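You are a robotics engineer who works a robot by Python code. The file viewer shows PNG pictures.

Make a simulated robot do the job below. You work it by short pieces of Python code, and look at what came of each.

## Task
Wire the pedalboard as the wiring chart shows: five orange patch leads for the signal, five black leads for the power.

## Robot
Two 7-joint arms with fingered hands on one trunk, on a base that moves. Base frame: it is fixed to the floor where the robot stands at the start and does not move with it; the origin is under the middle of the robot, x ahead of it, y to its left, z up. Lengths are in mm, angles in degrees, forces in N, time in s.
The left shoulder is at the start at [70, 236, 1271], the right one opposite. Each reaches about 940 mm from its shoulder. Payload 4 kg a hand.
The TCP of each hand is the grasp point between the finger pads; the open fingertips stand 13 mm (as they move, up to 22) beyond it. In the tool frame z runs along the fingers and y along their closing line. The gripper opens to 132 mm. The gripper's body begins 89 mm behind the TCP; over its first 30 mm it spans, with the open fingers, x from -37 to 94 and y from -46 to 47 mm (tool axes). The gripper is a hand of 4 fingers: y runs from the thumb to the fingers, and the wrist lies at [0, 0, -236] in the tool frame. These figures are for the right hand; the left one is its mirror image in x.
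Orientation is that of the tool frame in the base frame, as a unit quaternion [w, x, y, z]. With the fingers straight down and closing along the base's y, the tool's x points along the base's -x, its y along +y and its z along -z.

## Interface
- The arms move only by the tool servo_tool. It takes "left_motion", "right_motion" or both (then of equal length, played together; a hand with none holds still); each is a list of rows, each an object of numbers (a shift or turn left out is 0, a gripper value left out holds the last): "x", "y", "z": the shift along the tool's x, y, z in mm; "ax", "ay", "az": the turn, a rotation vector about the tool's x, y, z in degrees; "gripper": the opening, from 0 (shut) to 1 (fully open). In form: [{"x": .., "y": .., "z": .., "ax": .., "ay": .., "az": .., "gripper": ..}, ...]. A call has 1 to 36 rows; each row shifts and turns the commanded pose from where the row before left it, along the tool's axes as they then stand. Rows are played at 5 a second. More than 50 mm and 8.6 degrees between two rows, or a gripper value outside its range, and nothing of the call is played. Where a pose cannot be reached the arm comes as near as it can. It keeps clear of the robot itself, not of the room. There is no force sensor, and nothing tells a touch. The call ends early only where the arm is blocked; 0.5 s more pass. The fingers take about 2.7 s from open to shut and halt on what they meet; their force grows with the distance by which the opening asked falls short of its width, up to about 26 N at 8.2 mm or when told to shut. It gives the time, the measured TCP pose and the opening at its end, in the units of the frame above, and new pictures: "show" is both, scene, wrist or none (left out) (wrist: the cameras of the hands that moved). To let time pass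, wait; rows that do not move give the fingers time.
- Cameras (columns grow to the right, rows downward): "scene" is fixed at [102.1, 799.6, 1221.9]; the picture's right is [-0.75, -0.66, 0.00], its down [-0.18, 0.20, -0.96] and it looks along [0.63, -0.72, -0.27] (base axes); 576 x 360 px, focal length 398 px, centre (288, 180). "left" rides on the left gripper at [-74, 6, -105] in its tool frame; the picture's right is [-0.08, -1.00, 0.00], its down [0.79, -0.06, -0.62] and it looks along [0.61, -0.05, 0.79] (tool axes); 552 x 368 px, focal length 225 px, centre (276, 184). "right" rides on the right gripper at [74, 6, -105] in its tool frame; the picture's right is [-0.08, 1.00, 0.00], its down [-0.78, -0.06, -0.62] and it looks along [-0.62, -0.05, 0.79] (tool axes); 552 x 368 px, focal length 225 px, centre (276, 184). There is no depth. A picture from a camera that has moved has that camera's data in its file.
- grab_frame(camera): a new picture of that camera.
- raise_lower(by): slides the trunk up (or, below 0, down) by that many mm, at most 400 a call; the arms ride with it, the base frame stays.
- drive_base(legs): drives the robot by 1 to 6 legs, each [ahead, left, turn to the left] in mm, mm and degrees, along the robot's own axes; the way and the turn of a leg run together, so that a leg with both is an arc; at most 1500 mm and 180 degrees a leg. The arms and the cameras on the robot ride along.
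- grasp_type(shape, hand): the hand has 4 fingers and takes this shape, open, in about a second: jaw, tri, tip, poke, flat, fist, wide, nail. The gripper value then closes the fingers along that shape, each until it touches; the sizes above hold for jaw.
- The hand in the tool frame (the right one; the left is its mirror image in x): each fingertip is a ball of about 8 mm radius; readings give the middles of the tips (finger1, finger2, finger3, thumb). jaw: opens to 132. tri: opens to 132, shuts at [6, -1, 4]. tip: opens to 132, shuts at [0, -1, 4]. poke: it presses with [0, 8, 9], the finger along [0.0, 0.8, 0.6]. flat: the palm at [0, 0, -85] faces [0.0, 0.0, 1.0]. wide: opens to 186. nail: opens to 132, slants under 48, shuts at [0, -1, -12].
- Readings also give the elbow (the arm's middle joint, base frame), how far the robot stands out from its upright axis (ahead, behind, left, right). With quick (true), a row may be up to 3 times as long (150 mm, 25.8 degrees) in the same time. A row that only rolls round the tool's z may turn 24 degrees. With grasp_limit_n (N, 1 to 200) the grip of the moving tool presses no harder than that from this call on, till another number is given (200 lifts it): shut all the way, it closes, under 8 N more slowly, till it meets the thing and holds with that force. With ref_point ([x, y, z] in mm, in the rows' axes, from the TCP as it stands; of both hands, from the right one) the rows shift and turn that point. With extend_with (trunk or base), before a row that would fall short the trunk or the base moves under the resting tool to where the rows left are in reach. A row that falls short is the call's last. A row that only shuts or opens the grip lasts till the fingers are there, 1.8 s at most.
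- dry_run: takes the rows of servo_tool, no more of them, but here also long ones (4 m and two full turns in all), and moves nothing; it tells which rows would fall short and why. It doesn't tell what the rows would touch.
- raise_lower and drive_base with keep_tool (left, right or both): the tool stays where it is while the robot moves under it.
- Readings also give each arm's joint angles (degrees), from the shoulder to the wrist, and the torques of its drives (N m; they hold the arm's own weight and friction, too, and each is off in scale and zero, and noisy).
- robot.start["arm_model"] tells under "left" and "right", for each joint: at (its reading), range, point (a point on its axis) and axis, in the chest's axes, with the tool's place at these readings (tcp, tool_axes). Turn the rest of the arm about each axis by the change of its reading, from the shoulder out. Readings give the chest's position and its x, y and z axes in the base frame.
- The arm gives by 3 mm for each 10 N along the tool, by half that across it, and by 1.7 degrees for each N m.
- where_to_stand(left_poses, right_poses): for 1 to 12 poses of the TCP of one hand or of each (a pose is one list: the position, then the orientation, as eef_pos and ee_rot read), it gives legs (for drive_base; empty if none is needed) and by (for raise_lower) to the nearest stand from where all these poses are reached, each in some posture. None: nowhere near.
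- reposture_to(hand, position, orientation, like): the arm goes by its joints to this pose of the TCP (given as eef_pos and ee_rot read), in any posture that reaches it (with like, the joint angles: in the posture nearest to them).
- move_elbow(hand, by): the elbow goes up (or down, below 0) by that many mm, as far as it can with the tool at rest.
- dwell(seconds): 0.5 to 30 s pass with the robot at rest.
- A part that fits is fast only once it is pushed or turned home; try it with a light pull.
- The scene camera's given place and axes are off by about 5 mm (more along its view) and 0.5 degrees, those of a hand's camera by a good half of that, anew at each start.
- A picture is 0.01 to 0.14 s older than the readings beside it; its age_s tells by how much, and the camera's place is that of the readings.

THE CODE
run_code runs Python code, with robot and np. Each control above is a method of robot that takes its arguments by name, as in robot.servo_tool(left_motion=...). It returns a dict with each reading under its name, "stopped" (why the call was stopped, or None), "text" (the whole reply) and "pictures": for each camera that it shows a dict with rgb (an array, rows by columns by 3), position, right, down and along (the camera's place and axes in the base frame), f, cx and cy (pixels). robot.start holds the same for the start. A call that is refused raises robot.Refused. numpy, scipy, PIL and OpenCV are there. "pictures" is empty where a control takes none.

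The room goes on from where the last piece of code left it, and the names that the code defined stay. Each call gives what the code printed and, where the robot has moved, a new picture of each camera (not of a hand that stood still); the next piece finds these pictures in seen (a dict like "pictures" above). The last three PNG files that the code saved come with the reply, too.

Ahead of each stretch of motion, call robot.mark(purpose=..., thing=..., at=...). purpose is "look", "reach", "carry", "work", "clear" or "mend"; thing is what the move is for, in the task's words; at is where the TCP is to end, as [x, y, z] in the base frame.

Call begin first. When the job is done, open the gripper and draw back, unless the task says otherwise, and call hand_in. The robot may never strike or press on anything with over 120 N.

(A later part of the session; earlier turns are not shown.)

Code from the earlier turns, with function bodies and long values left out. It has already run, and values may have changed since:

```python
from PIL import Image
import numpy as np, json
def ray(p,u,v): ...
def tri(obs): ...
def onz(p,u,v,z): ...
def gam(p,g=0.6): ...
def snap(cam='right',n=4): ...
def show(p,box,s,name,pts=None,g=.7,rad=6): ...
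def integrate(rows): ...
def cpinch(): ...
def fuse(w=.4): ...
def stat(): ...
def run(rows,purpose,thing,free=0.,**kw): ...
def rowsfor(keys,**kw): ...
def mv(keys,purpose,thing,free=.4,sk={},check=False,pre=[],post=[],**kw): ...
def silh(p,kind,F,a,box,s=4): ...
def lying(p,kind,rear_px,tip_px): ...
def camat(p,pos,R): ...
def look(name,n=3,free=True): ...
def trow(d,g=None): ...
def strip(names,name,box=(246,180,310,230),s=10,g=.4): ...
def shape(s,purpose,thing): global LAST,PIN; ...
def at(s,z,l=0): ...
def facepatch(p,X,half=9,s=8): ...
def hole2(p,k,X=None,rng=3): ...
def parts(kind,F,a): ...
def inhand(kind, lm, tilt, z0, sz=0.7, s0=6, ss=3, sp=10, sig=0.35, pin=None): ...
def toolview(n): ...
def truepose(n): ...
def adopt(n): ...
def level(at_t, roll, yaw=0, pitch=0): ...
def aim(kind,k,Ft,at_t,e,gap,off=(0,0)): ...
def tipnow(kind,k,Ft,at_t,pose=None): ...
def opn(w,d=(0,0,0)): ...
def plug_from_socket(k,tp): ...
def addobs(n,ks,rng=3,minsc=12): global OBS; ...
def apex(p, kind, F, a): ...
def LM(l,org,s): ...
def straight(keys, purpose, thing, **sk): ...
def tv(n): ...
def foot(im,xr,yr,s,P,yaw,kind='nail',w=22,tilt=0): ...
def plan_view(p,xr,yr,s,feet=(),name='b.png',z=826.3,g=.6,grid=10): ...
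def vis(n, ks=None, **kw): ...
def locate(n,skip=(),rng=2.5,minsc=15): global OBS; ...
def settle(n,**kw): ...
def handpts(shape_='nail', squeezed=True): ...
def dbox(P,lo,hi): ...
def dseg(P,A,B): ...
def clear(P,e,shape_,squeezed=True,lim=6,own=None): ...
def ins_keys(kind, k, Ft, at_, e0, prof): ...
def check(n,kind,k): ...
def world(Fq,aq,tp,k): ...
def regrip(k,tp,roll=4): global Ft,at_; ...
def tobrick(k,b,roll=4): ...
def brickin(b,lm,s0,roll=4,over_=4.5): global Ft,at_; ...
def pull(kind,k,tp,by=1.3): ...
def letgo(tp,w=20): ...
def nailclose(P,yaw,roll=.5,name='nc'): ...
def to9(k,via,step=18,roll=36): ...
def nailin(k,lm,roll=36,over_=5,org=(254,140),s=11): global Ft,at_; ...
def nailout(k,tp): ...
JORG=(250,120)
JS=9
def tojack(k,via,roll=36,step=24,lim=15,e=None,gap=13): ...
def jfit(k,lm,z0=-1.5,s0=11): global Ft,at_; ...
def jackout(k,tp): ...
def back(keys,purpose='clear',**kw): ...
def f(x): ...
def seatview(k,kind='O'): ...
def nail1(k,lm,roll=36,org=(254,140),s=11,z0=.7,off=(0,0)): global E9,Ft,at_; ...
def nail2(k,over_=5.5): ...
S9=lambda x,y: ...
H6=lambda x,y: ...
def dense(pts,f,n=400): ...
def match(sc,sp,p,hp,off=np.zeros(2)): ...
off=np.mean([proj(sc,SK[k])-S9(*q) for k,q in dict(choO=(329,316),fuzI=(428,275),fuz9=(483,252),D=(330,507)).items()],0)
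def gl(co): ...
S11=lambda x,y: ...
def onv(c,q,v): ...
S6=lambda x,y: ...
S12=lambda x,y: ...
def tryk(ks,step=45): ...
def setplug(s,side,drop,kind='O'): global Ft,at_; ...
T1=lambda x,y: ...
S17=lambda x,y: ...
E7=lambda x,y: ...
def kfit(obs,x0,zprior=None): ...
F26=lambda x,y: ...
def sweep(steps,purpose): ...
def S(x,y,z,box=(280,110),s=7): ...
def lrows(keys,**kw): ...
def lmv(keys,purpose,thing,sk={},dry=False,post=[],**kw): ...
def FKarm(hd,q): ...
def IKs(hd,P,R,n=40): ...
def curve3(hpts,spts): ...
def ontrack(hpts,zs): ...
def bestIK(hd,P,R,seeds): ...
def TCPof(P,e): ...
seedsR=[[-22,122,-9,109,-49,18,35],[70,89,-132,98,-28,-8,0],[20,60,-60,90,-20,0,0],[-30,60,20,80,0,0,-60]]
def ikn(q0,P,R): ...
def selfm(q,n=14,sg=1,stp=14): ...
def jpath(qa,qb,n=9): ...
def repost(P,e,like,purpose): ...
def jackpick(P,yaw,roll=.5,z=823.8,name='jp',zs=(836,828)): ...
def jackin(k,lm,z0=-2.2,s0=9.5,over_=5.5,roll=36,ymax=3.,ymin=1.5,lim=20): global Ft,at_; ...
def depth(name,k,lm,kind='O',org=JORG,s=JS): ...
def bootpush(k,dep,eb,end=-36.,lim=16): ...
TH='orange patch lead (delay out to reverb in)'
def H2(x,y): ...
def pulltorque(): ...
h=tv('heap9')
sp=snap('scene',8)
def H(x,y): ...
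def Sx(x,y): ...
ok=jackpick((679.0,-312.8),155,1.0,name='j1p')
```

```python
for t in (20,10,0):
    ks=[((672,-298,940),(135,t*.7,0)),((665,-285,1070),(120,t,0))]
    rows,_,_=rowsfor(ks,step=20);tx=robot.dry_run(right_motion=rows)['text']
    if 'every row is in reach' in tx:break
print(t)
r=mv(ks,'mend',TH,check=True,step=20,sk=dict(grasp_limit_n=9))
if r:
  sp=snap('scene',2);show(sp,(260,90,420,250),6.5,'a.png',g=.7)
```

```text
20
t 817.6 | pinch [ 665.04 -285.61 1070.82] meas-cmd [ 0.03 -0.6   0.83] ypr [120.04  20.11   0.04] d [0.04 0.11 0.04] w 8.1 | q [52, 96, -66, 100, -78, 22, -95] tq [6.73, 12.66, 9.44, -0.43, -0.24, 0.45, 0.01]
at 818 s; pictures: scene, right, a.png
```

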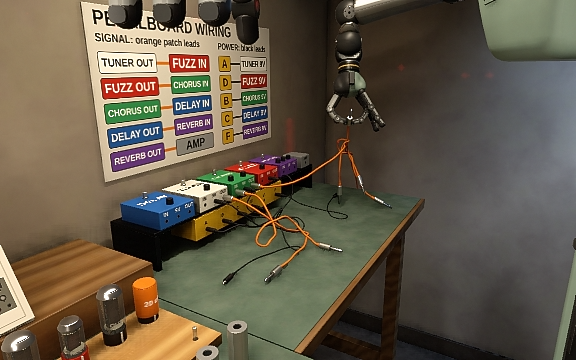

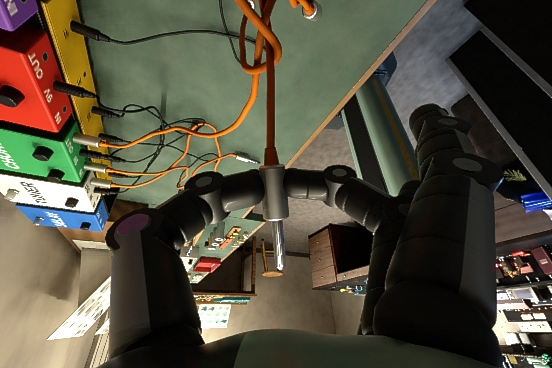

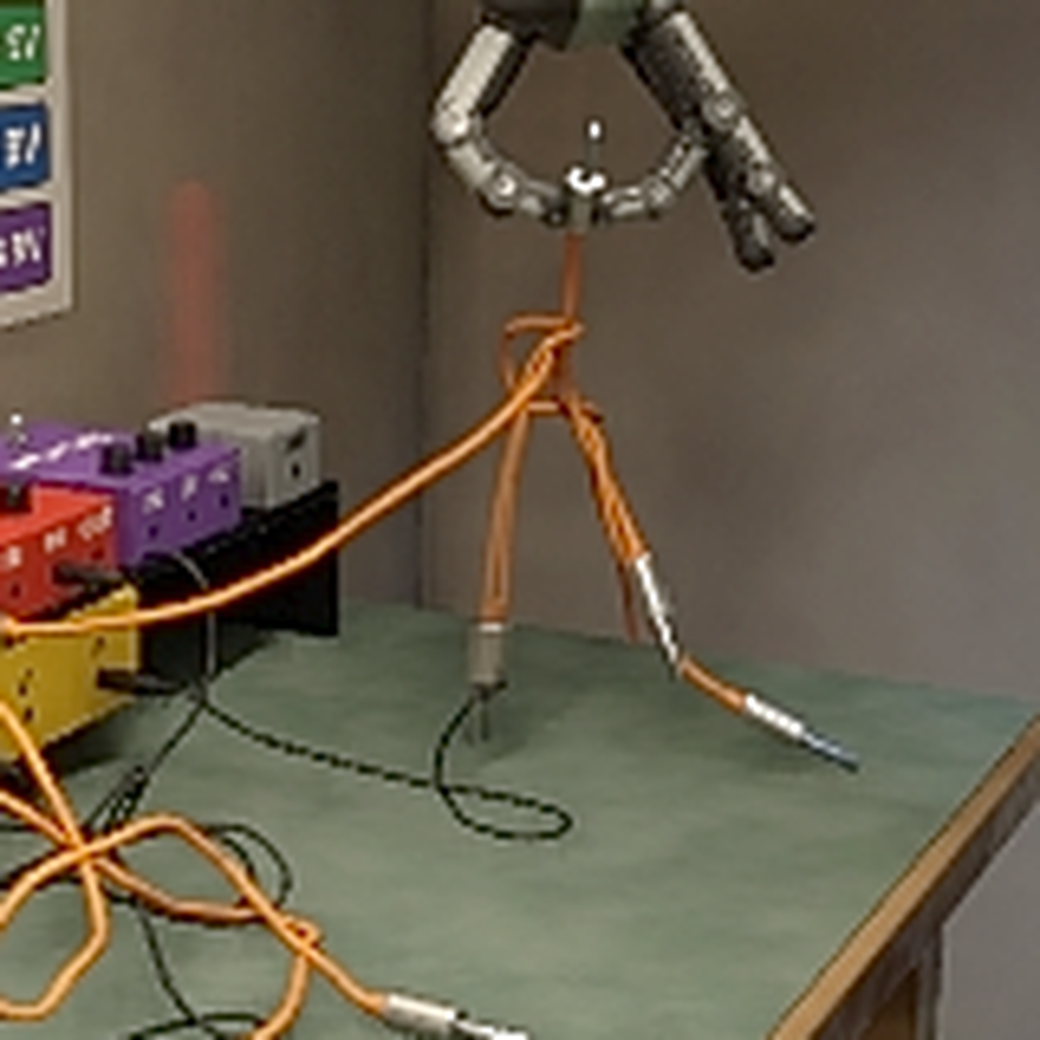

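```python
p=look('j1x',6);show(p,(220,230,340,368),7.5,'a.png',g=.6)
sp=snap('scene',6);show(sp,(322,128,375,200),14,'b.png',g=.7)
```

```text
at 821 s; pictures: a.png, b.png
```

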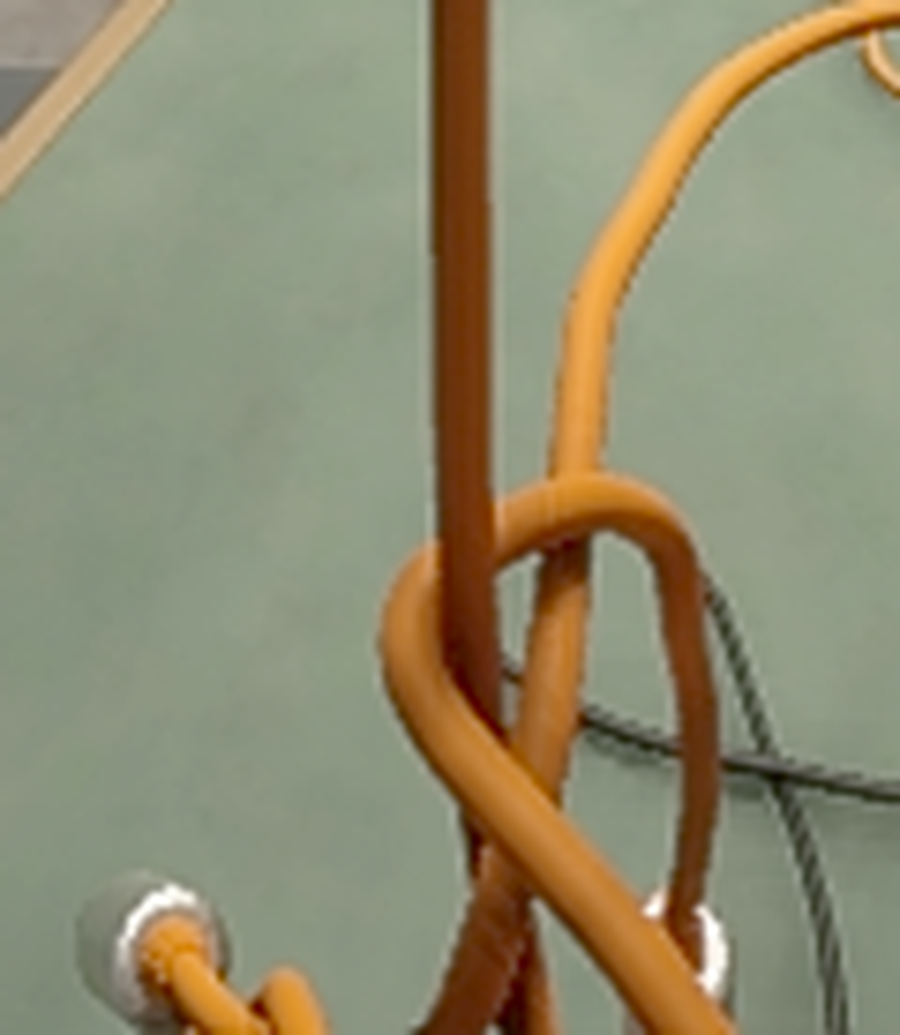

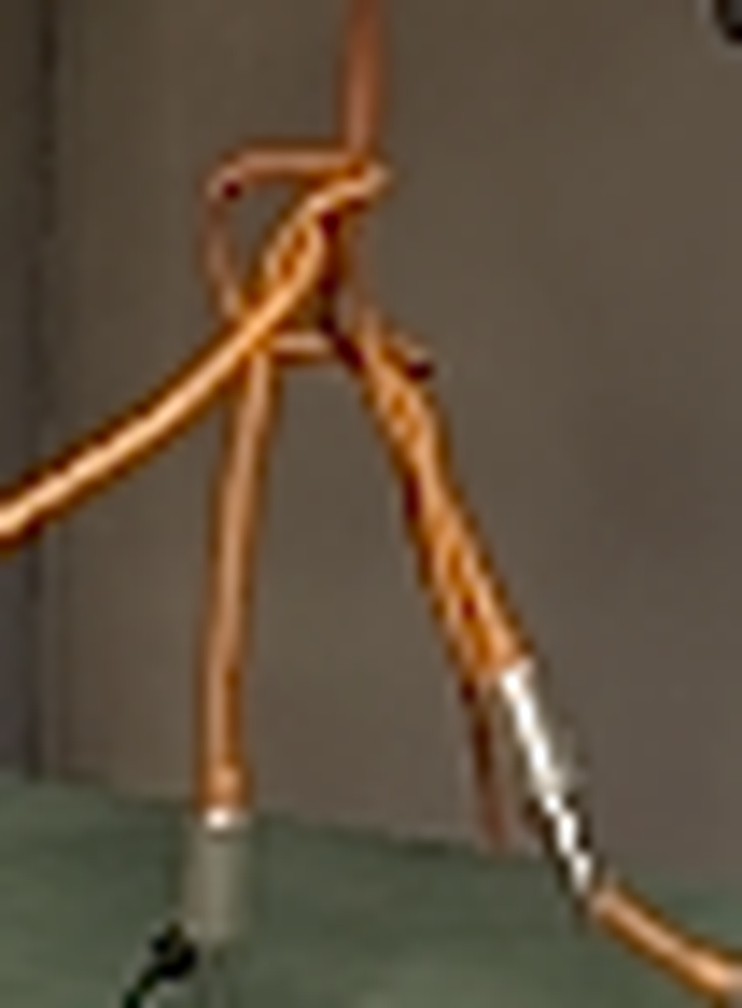

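```python
t=robot.start['text'];print(t[:1500])
for ks in ([((670,-280,1200),(80,15,0)),((680,-280,1330),(40,20,0))],
           [((670,-290,1200),(60,15,0)),((680,-290,1350),(0,35,0)),((680,-280,1550),(-20,60,0)),((680,-270,1700),(-20,75,0))]):tryk(ks,step=45)
```

```text
clock: 0.0
left_eef_pos: [411.3, 332.7, 1112.1]
left_ee_rot: [-0.002, -0.001, 1.0, 0.0]
left_gripper_width: 131.8
left_shape: jaw
left_fingertips: [[-22.8, 74.3, 4.7], [0.2, 73.8, 5.2], [22.9, 73.9, 5.0], [-0.4, -76.2, 3.9]]
left_joint angles: [-14.8, 133.9, 22.2, 126.7, -62.8, 33.5, -120.3]
left_joint torques: [11.31, 8.57, 5.36, -4.44, -0.09, -0.11, -0.12]
left_elbow: [162.3, 477.6, 1503.1]
right_eef_pos: [439.0, -436.9, 1200.3]
right_ee_rot: [-0.001, 0.0, 1.0, 0.0]
right_gripper_width: 132.0
right_shape: jaw
right_fingertips: [[22.2, 73.2, 4.7], [-0.1, 74.3, 5.4], [-23.0, 73.5, 4.4], [0.6, -75.0, 3.5]]
right_joint angles: [-7.8, 137.9, 11.8, 105.9, -73.6, 45.0, 31.5]
right_joint torques: [10.81, 12.12, 6.05, -5.28, -0.08, 0.11, 0.0]
right_elbow: [135.5, -461.9, 1525.1]
trunk travel left (down, up): [-750.0, 190.0]
robot x, y, heading: [1.1, -1.6, 0.0]
stands out: [512.0, 288.0, 561.0, 545.0]
chest position: [3.3, 0.7, 1270.0]
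chest axes: [[1.0, 0.0, -0.0024], [0.0, 1.0, 0.0001], [0.0024, -0.0001, 1.0]]
12 every row is in reach
25 every row is in reach
at 821 s; pictures: scene
```

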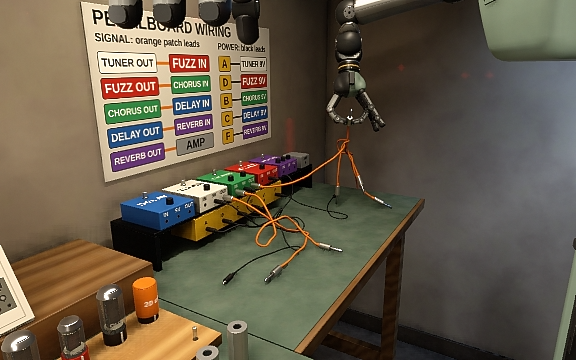

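```python
r=mv([((670,-290,1200),(60,15,0)),((680,-300,1350),(0,35,0)),((680,-300,1440),(-10,48,0))],'mend',TH,check=True,step=30,sk=dict(grasp_limit_n=10))
if r:
  sp=snap('scene',1);show(sp,(240,0,420,250),4,'a.png',g=.7)
```

```text
t 827.3 | pinch [ 678.78 -300.87 1437.31] meas-cmd [-1.21 -0.85 -2.68] ypr [-9.99 48.06  0.3 ] d [0.01 0.06 0.3 ] w 6.4 | q [61, 133, -21, 138, -73, 10, 58] tq [-1.03, 7.64, 6.22, -5.02, 1.01, -0.68, 0.07]
at 828 s; pictures: scene, right, a.png
```

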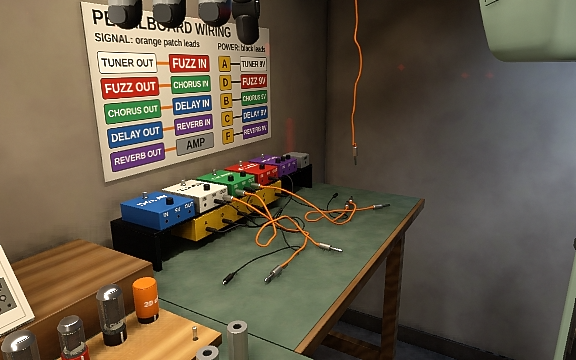

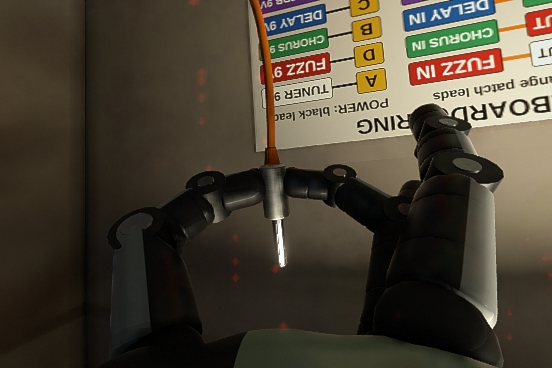

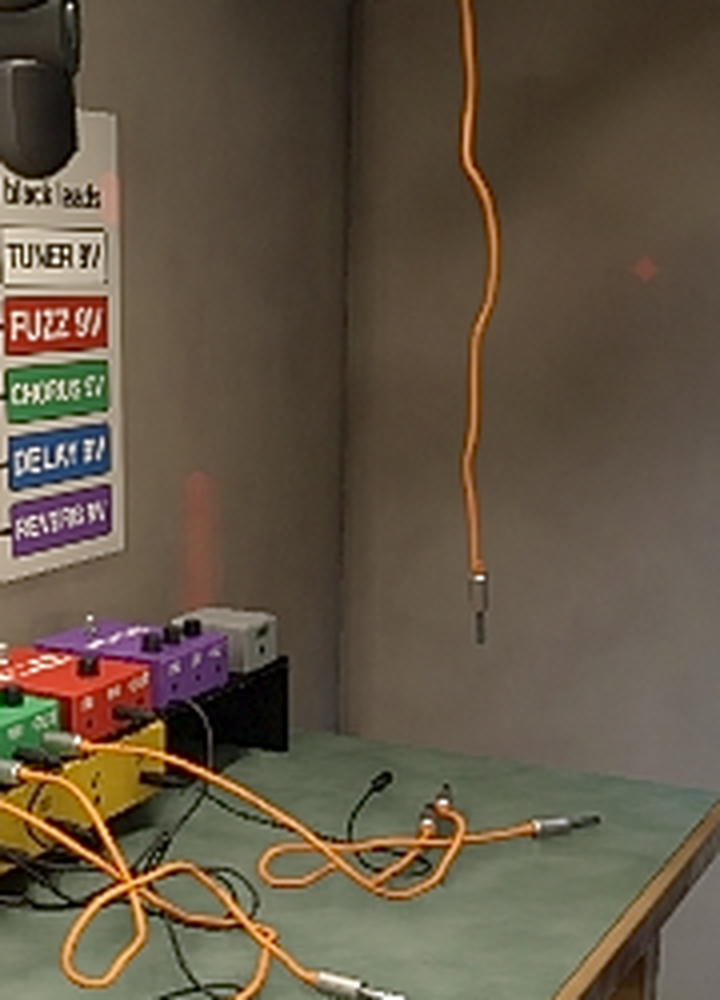

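```python
sp=snap('scene',3)
for n,(x,y,z) in dict(Arear=(535,827,834),Atip=(598,820,831),B=(428,826,834),C=(443,803,834),loop=(262,865,830),low=(400,895,828),K4=(382,780,830)).items():print(n,onz(sp,240+x/4,y/4,z).round(0))
o,d=ray(sp,240+478/4,577/4);t=((np.array([680,-300])-o[:2])@d[:2])/(d[:2]@d[:2]);print('far rear',o+d*t)
plan_view(sp,(480,860),(-500,330),1.3,[],name='b.png',z=832,grid=50)
show(sp,(295,185,400,232),10,'a.png',g=.7)
```

```text
Arear [ 590. -310.  834.]
Atip [ 557. -357.  831.]
B [ 658. -273.  834.]
C [ 668. -328.  834.]
loop [ 730. -150.  830.]
low [ 628. -151.  828.]
K4 [ 737. -369.  830.]
far rear [ 643.88 -313.1  1013.13]
at 831 s; pictures: b.png, a.png
```

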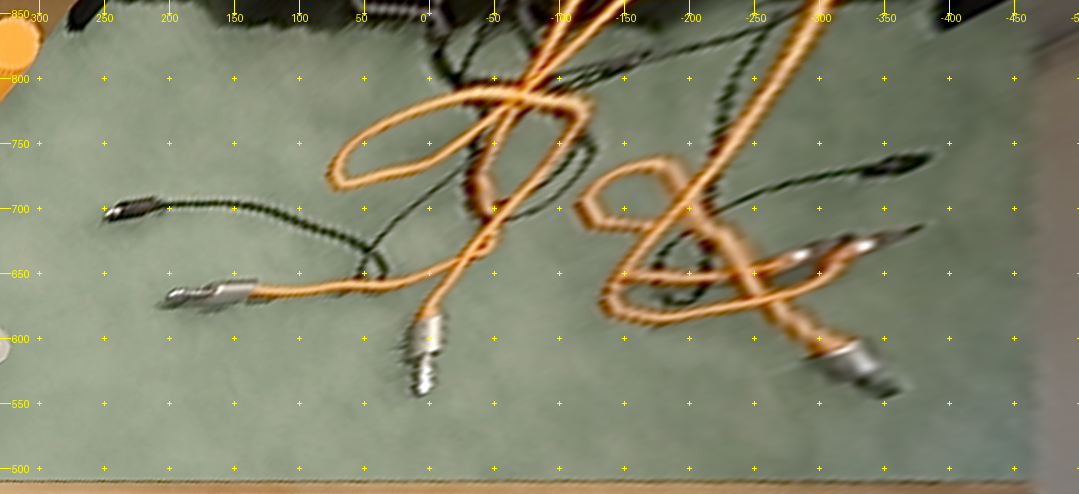

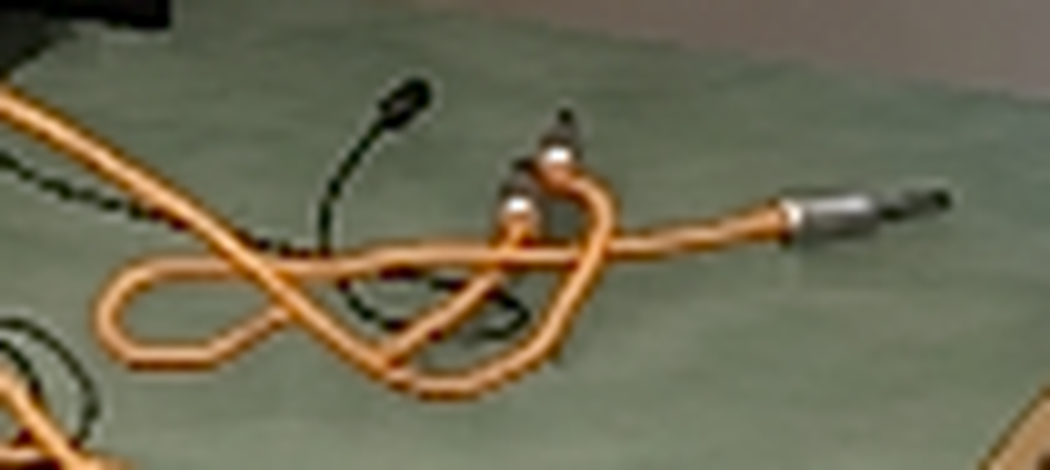

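```python
k1=[((720,-280,1400),(40,25,0)),((760,-255,1350),(120,0,0)),((765,-250,1335),(160,0,0))]
k2=[((768,-270,1295),(165,0,0)),((765,-360,1235),(168,0,0)),((745,-435,1140),(170,0,0)),((680,-450,1030),(172,0,0)),((605,-448,920),(172,0,0)),((565,-442,850),(172,0,0))]
tryk(k1+k2,step=49)
tryk(k1+k2[:2],step=49)
```

```text
35 every row is in reach
25 every row is in reach
at 835 s; pictures: scene
```

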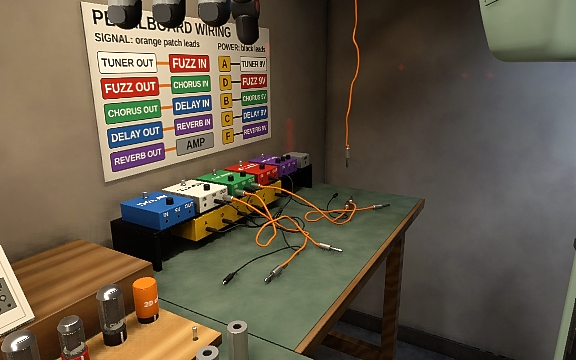

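```python
k1=[((715,-285,1400),(40,25,0)),((750,-262,1350),(120,0,0)),((755,-258,1325),(160,0,0)),((760,-268,1292),(165,0,0))]
r=mv(k1,'mend',TH,check=True,step=36,sk=dict(grasp_limit_n=10))
if r:
  sp=snap('scene',1);show(sp,(240,20,420,250),4.4,'a.png',g=.7)
  p=look('lay1',2);Image.fromarray(gam(p,.6)['rgb']).resize((1104,736),Image.LANCZOS).save('b.png')
```

```text
t 845.1 | pinch [ 760.88 -267.7  1290.9 ] meas-cmd [ 0.87  0.3  -1.1 ] ypr [165.33   0.11   0.  ] d [0.33 0.11 0.  ] w 6.4 | q [-8, 135, -6, 100, -64, 41, -124] tq [9.87, 15.64, 6.47, -4.39, 0.08, -0.1, 0.07]
at 846 s; pictures: scene, right, a.png, b.png
```

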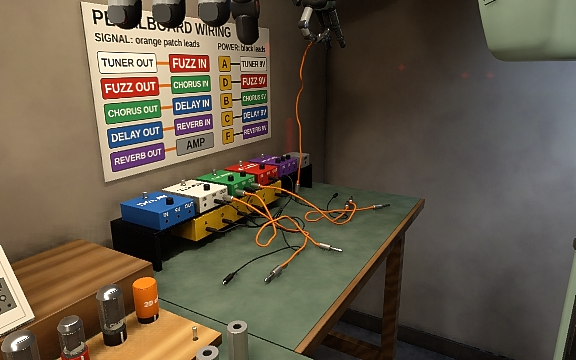

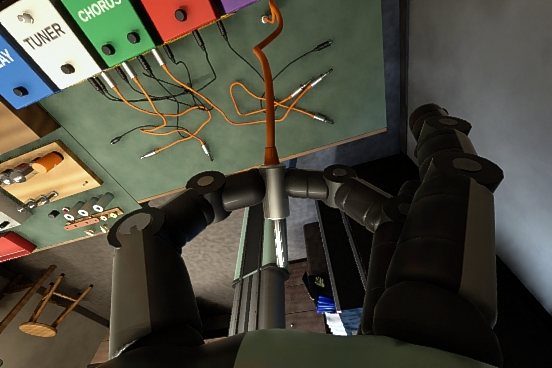

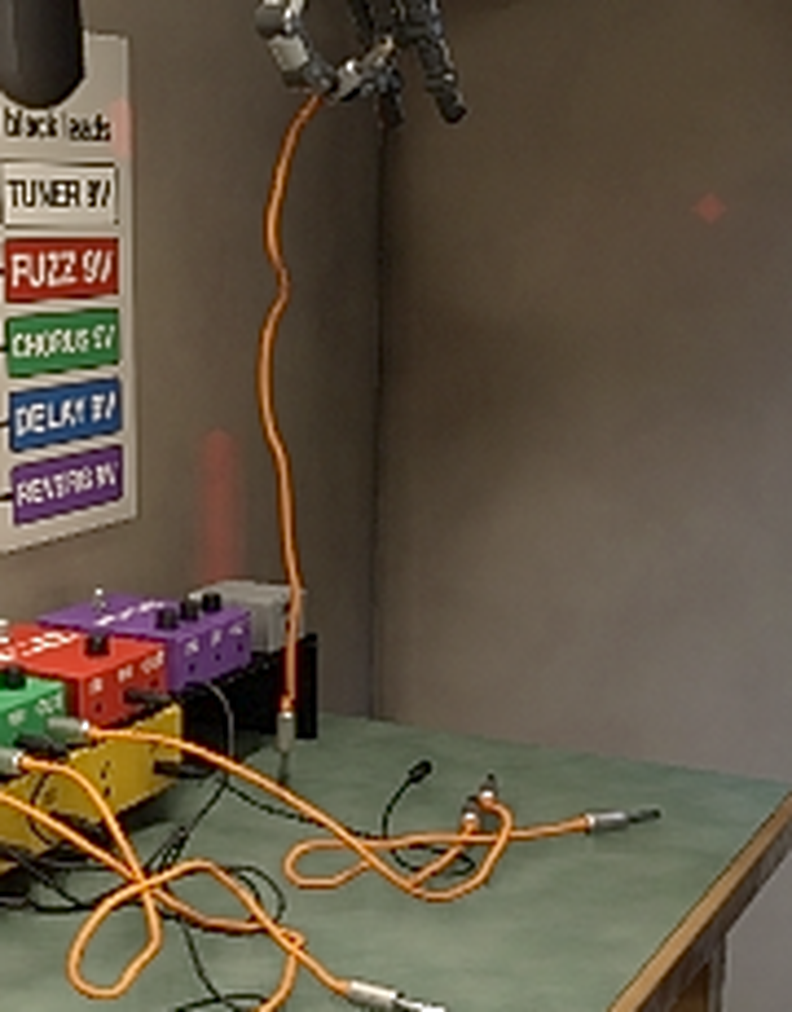

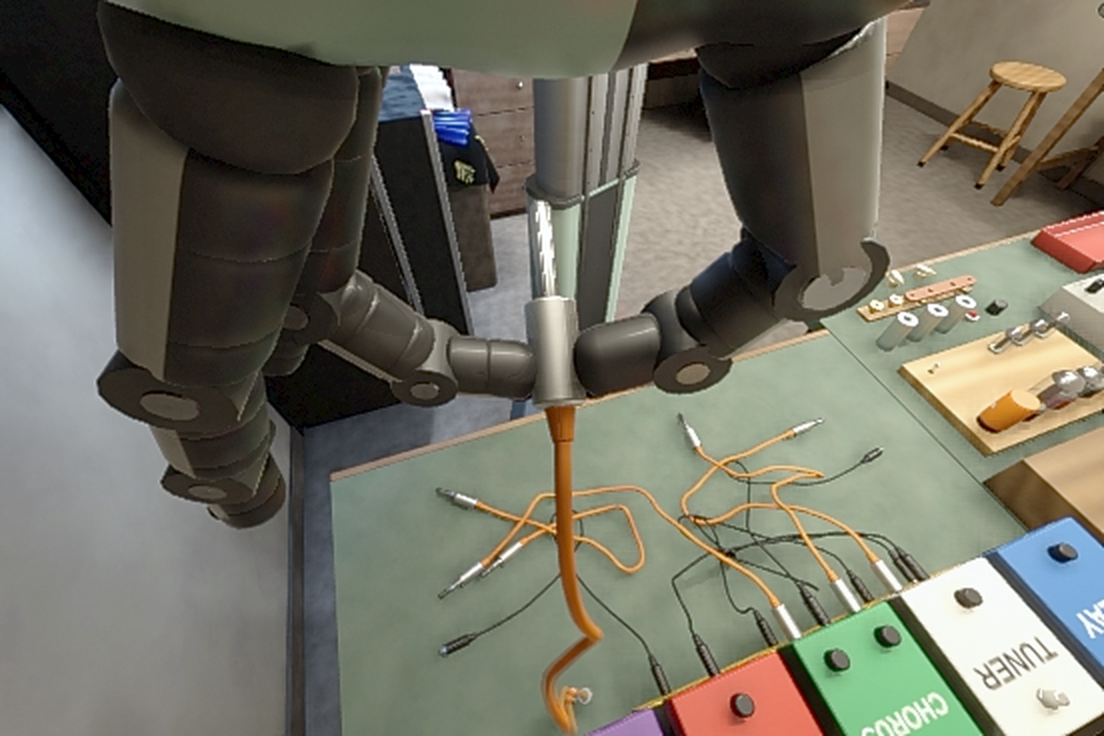

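```python
k2=[((765,-360,1240),(168,0,0)),((750,-435,1145),(170,0,0)),((685,-452,1035),(172,0,0)),((612,-448,925),(172,0,0)),((572,-440,853),(172,0,0))]
r=mv(k2,'mend',TH,check=True,step=30,sk=dict(grasp_limit_n=10))
if r:
  sp=snap('scene',2);show(sp,(270,130,440,250),6.5,'a.png',g=.7)
```

```text
t 854.4 | pinch [ 570.59 -441.95  853.89] meas-cmd [-1.41 -2.    0.9 ] ypr [171.86  -0.11   0.35] d [-0.14 -0.11  0.35] w 6.4 | q [-8, 96, -62, 93, -21, 3, -149] tq [3.66, 22.61, 3.05, -1.39, -0.07, 0.14, 0.1]
at 854 s; pictures: scene, right, a.png
```

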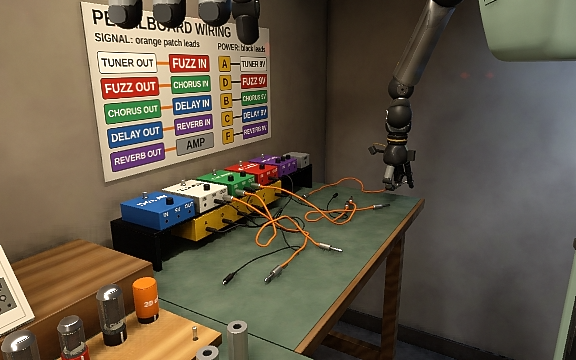

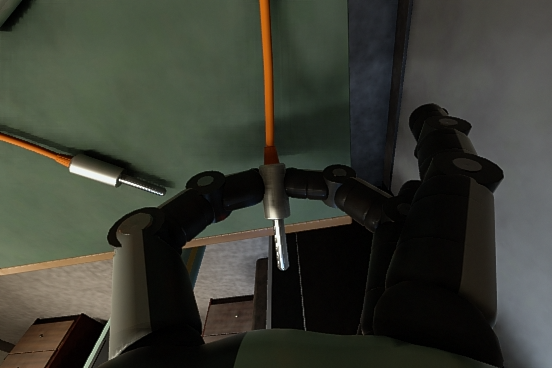

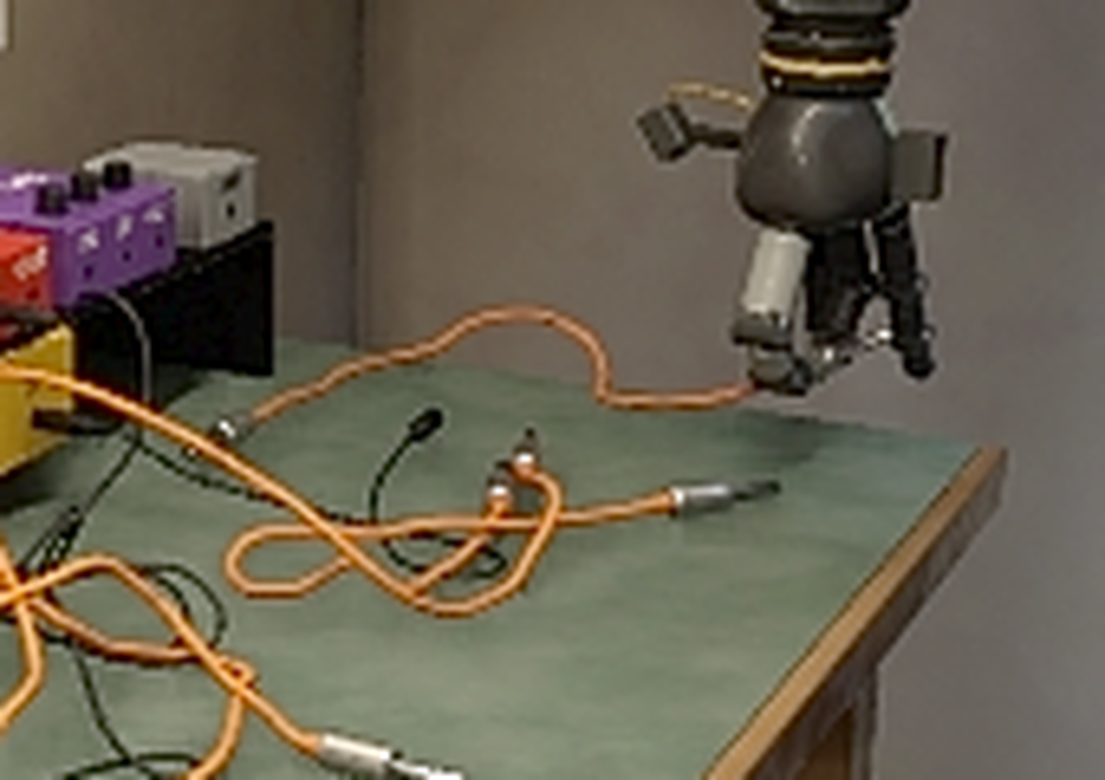

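```python
e=(170,0,0)
r=straight([((568,-434,843),e),((565,-430,834),e)],'mend',TH)
r=run([trow([0,0,0],16),trow([0,0,0],28),dict(x=0.),dict(x=0.)],'clear',TH,grasp_limit_n=200,free=.3)
sp=snap('scene',2);show(sp,(270,130,440,250),6.5,'a.png',g=.7)
```

```text
t 855.8 | pinch [ 564.53 -431.76  835.8 ] meas-cmd [-0.53 -1.74  1.8 ] ypr [170.37   0.46  -0.12] d [ 0.37  0.46 -0.12] w 6.5 | q [-8, 93, -61, 91, -22, 2, -148] tq [4.26, 21.66, 3.24, -1.35, -0.11, 0.08, 0.05]
t 858.2 | pinch [ 564.72 -431.8   835.8 ] meas-cmd [-0.33 -1.78  1.8 ] ypr [170.37   0.46  -0.12] d [ 0.37  0.46 -0.12] w 27.7 | q [-7, 93, -61, 91, -22, 2, -148] tq [3.76, 21.57, 3.11, -0.86, -0.04, 0.05, 0.04]
at 858 s; pictures: scene, right, a.png
```

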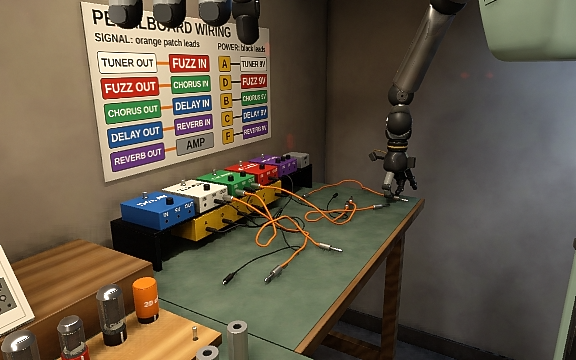

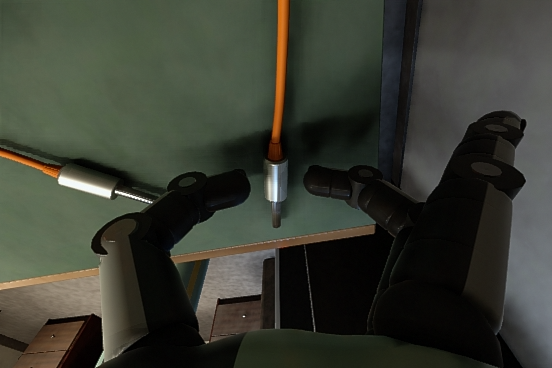

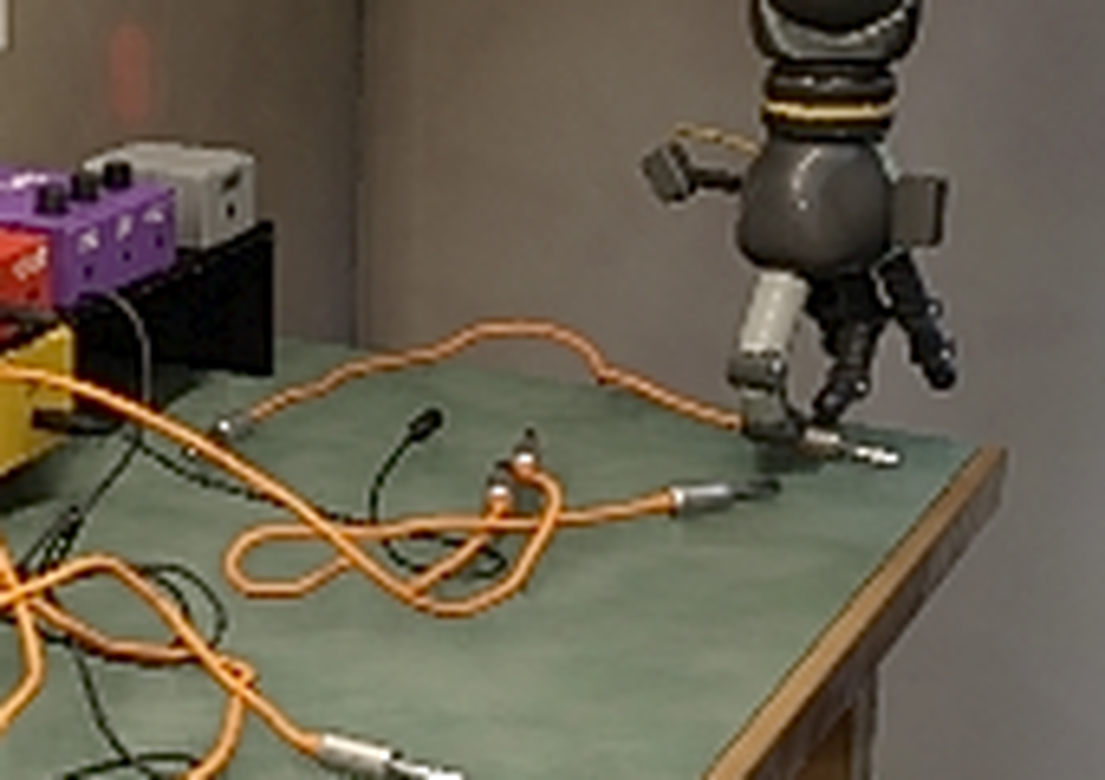

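```python
TH='orange patch lead (chorus out to delay in)'
P0=cpinch()
r=mv([(P0+[0,0,45],(170,0,0)),((620,-380,930),(60,0,0)),((660,-330,905),(-45,0,0)),((660,-330,872),(-55,0,0))],'reach',TH,check=True,step=45,g=26/132)
p=look('o5t',4)
plan_view(tv('o5t'),(580,800),(-430,-220),4.6,[],name='b.png',z=828,grid=10)
Image.fromarray(gam(p,.6)['rgb']).resize((1104,736),Image.LANCZOS).save('a.png')
```

```text
t 865.0 | pinch [ 659.65 -332.1   872.1 ] meas-cmd [-0.34 -2.09  0.1 ] ypr [-54.94  -0.04   0.11] d [ 0.06 -0.04  0.11] w 26.9 | q [13, 85, -54, 94, -49, -7, 80] tq [7.24, 19.47, 7.02, 0.33, -0.14, 0.19, 0.02]
at 865 s; pictures: scene, right, b.png, a.png
```

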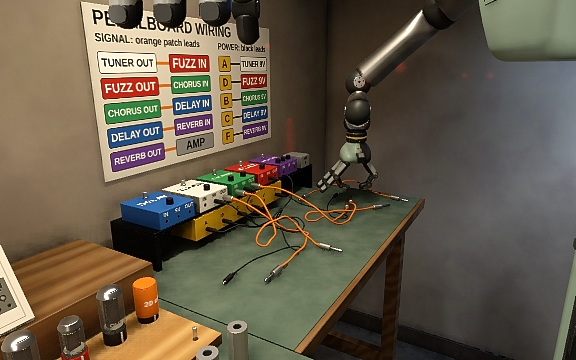

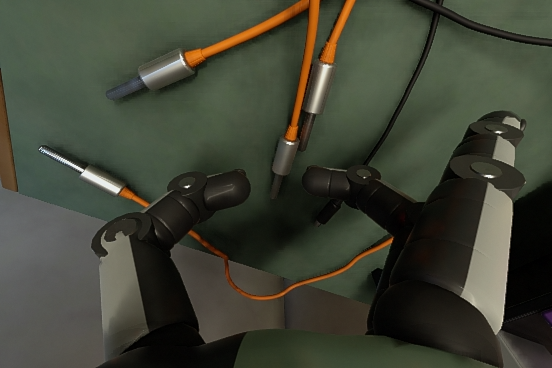

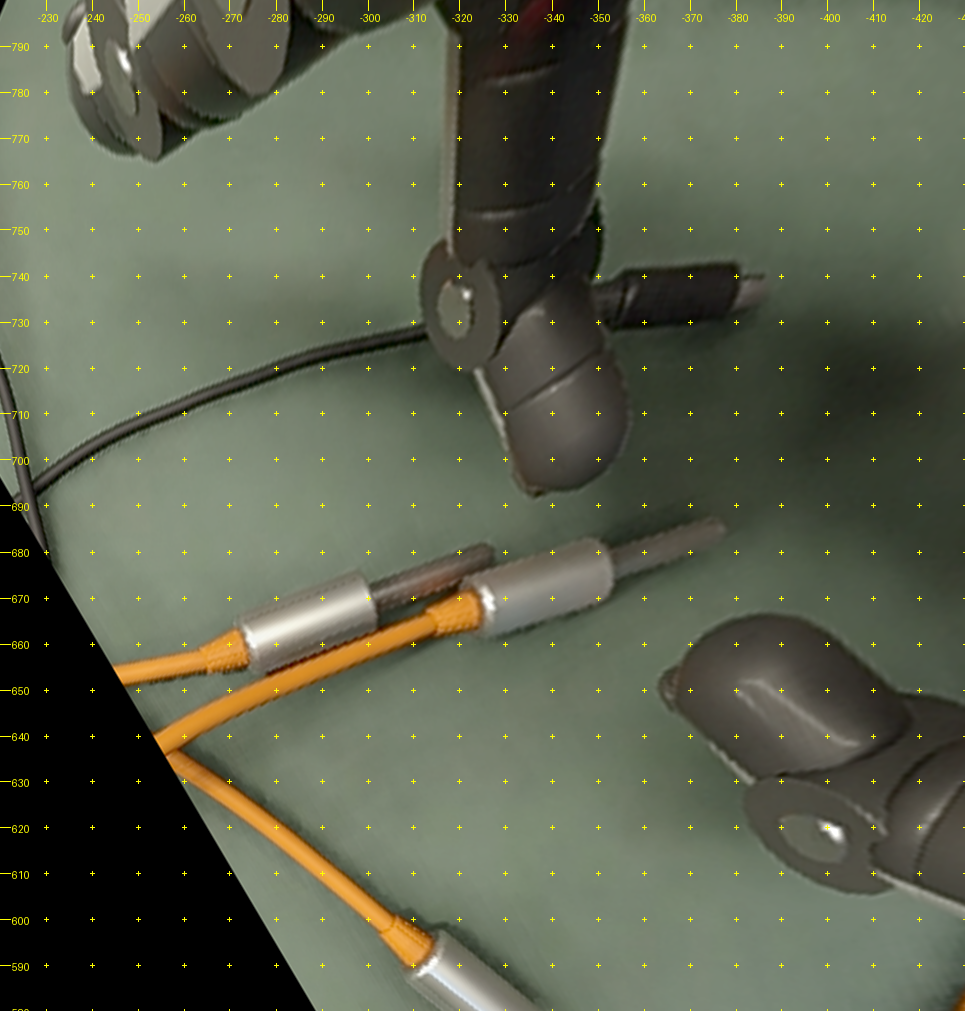

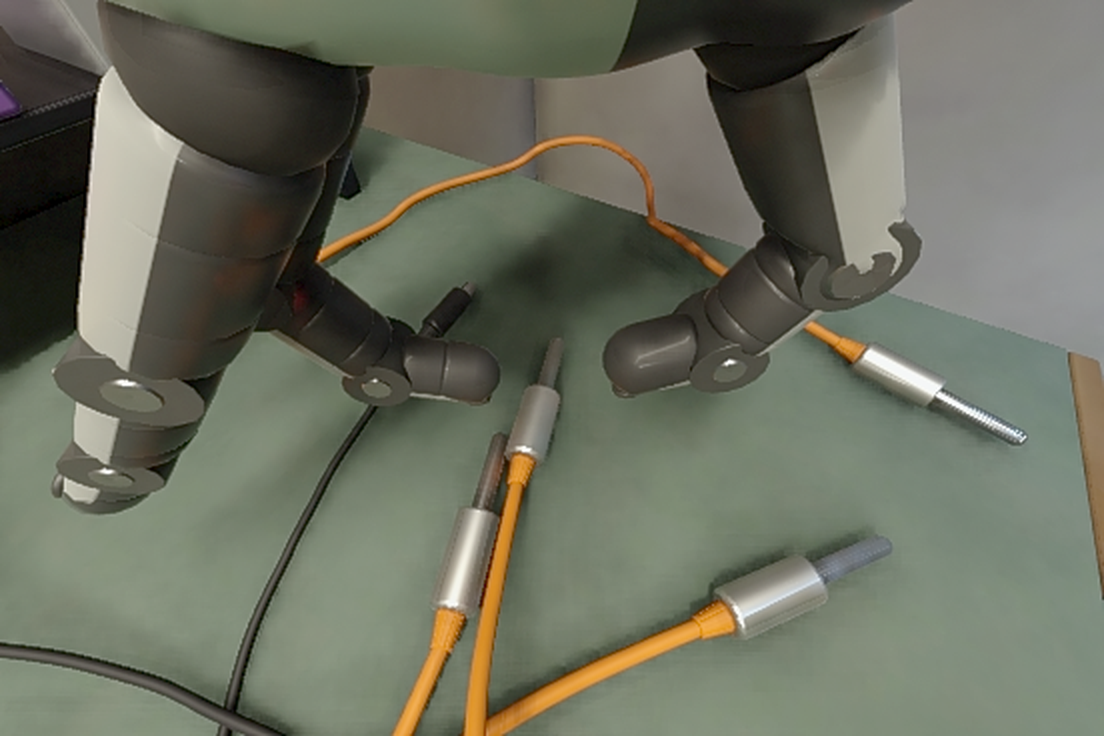

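```python
r=straight([((668,-334,858),(-63,0,.5)),((671.5,-335.2,846),(-71,0,.5))],'reach',TH,grasp_limit_n=5)
ok=jackpick((672.2,-335.3),-77,.5,name='o5tp');print(ok)
```

```text
t 865.9 | pinch [ 671.59 -335.62  843.09] meas-cmd [ 0.07 -0.44 -2.91] ypr [-71.26   0.08   0.31] d [-0.26  0.08 -0.19] w 26.9 | q [13, 80, -53, 87, -49, -8, 92] tq [8.0, 20.29, 7.19, 0.47, -0.13, -0.02, 0.06]
t 866.9 | pinch [ 671.99 -335.33  824.49] meas-cmd [-0.21 -0.02  0.69] ypr [-76.82  -0.06   0.51] d [ 0.18 -0.06  0.01] w 27.1 | q [16, 78, -58, 84, -47, -8, 97] tq [7.14, 18.15, 6.12, 0.39, -0.13, 0.13, 0.03]
t 867.8 | pinch [ 671.7  -335.27  824.49] meas-cmd [-0.51  0.04  0.69] ypr [-76.82  -0.06   0.51] d [ 0.18 -0.06  0.01] w 12.7 | q [16, 78, -58, 84, -46, -8, 97] tq [7.34, 19.1, 5.9, 0.69, 0.05, 0.15, 0.08]
t 869.2 | pinch [ 673.8  -335.47  855.29] meas-cmd [ 1.59 -0.16  1.49] ypr [-76.82  -0.06   0.51] d [ 0.18 -0.06  0.01] w 8.9 | q [16, 82, -57, 89, -48, -7, 99] tq [7.27, 19.1, 6.94, 0.09, -0.13, 0.13, -0.01]
[[23.1, 90.2, -1.9], [0.5, 10.9, -11.0], [-22.6, 82.6, 1.4], [-0.2, -15.9, -12.6]]
True
at 869 s; pictures: scene, right, a.png
```

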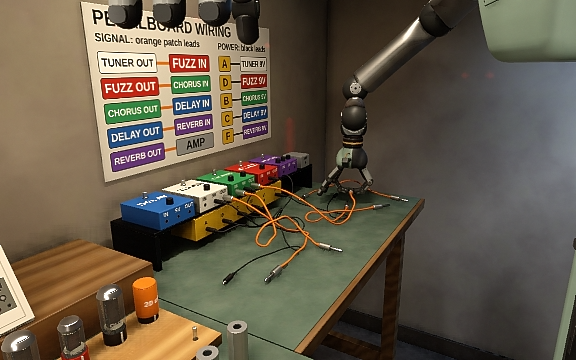

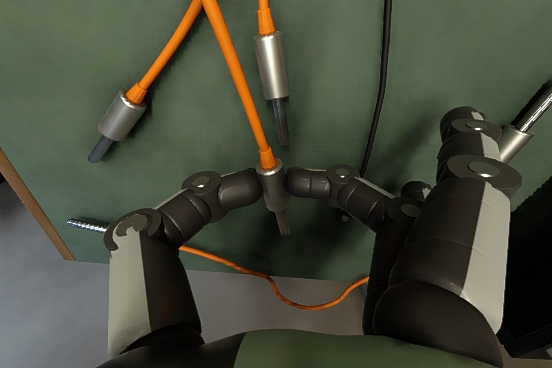

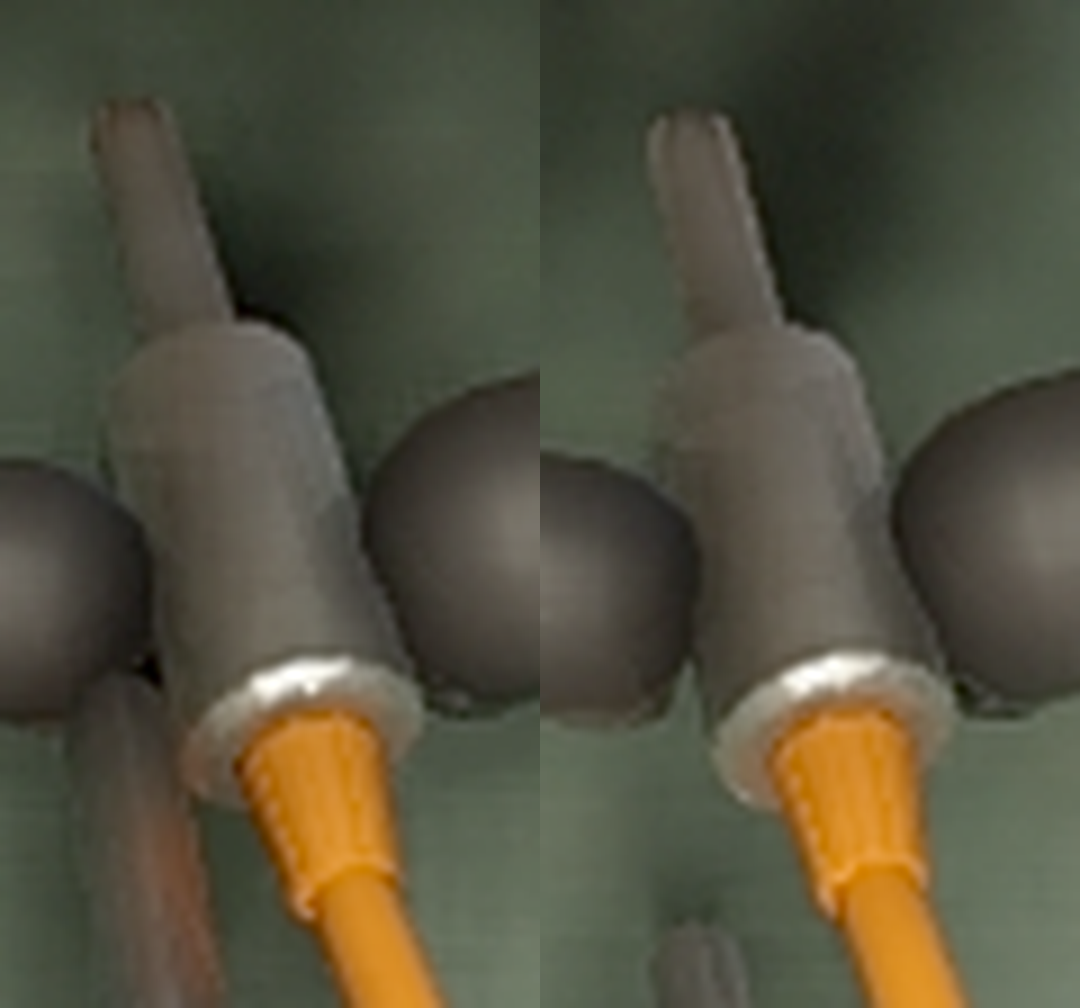

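```python
Ft,at_=inhand('O',LM([(148,108),(215,326),(305,706),(338,866)],JORG,JS),0,-2.5,sz=1,s0=11.5,ss=2)
e=(-4,-2,30);print(level(at_,30))
via=[((635,-285,965),(-60,0,0)),((590,-120,1085),(-25,0,0)),((600,100,1105),(0,0,10)),((700,215,1010),(0,0,25)),((755,232,937),e)]
tryk(via+[(aim('O','dlyI',Ft,at_,e,-35),e)],step=45)
for roll in (15,25,30,36):
    ee=(1,0,roll);print(roll,end=' ');clear(aim('O','dlyI',Ft,at_,ee,-29.8),ee,'nail',own='dlyI',lim=8)
for sd in seedsR[1:]:
    m,q=bestIK('right',*TCPof((830,232,921),(0,0,30)),[sd]);print(round(m),None if q is None else q.round(0))
```

```text
s,side,drop,pitch,yaw [12.47 -0.53 -2.78 -2.04  6.26] sd [0.7  0.17 0.79 0.57 0.25] res [ 0.1 -0.1 -0.1  0.3 -0.3 -0.   0.2 -0.1]
(np.float64(-7.2256516208311465), np.float64(-1.5736115630953575), 30)
23 every row is in reach
15 clear: {'thumb/dly': 0.9, 'finger/dly': 5.6}
25 clear: {'thumb/dly': 0.7, 'finger/dly': 5.5, 'thumb/shelf': 5.9}
30 clear: {'thumb/dly': 0.5, 'thumb/shelf': 4.3, 'finger/dly': 5.3}
36 clear: {'thumb/dly': 0.2, 'thumb/shelf': 3.2, 'finger/dly': 5.2}
37 [  76.   23. -110.   58.  -35.   17.   63.]
26 [ 59.  22. -68.  50. -58.  -3.  36.]
26 [ 60.  22. -69.  50. -58.  -3.  36.]
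at 869 s; pictures: scene
```

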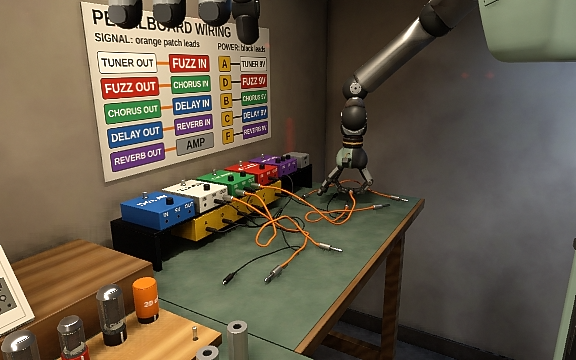

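```python
tojack('dlyI',via,lim=10,e=(-4,-2,29),step=34)
sp=snap('scene',1);show(sp,(130,140,400,300),4,'b.png',g=.7)
```

```text
t 876.9 | pinch [793.57 231.33 920.12] meas-cmd [ 2.05 -0.43  0.59] ypr [-3.79 -1.92 29.15] d [0.21 0.08 0.15] w 7.3 | q [76, 28, -110, 71, -35, 9, 70] tq [21.1, 1.45, 8.03, 0.38, 0.96, 0.39, 0.05]
[[22.9, 77.4, 4.1], [0.2, 9.7, -11.1], [-22.8, 78.0, 2.9], [-0.2, -15.9, -12.6]]
sockets ['dlyI', 'dly9', 'tunI'] worst px 0.09 | true-cmd [0.96 0.59 0.36]
at 877 s; pictures: scene, right, a.png, b.png
```

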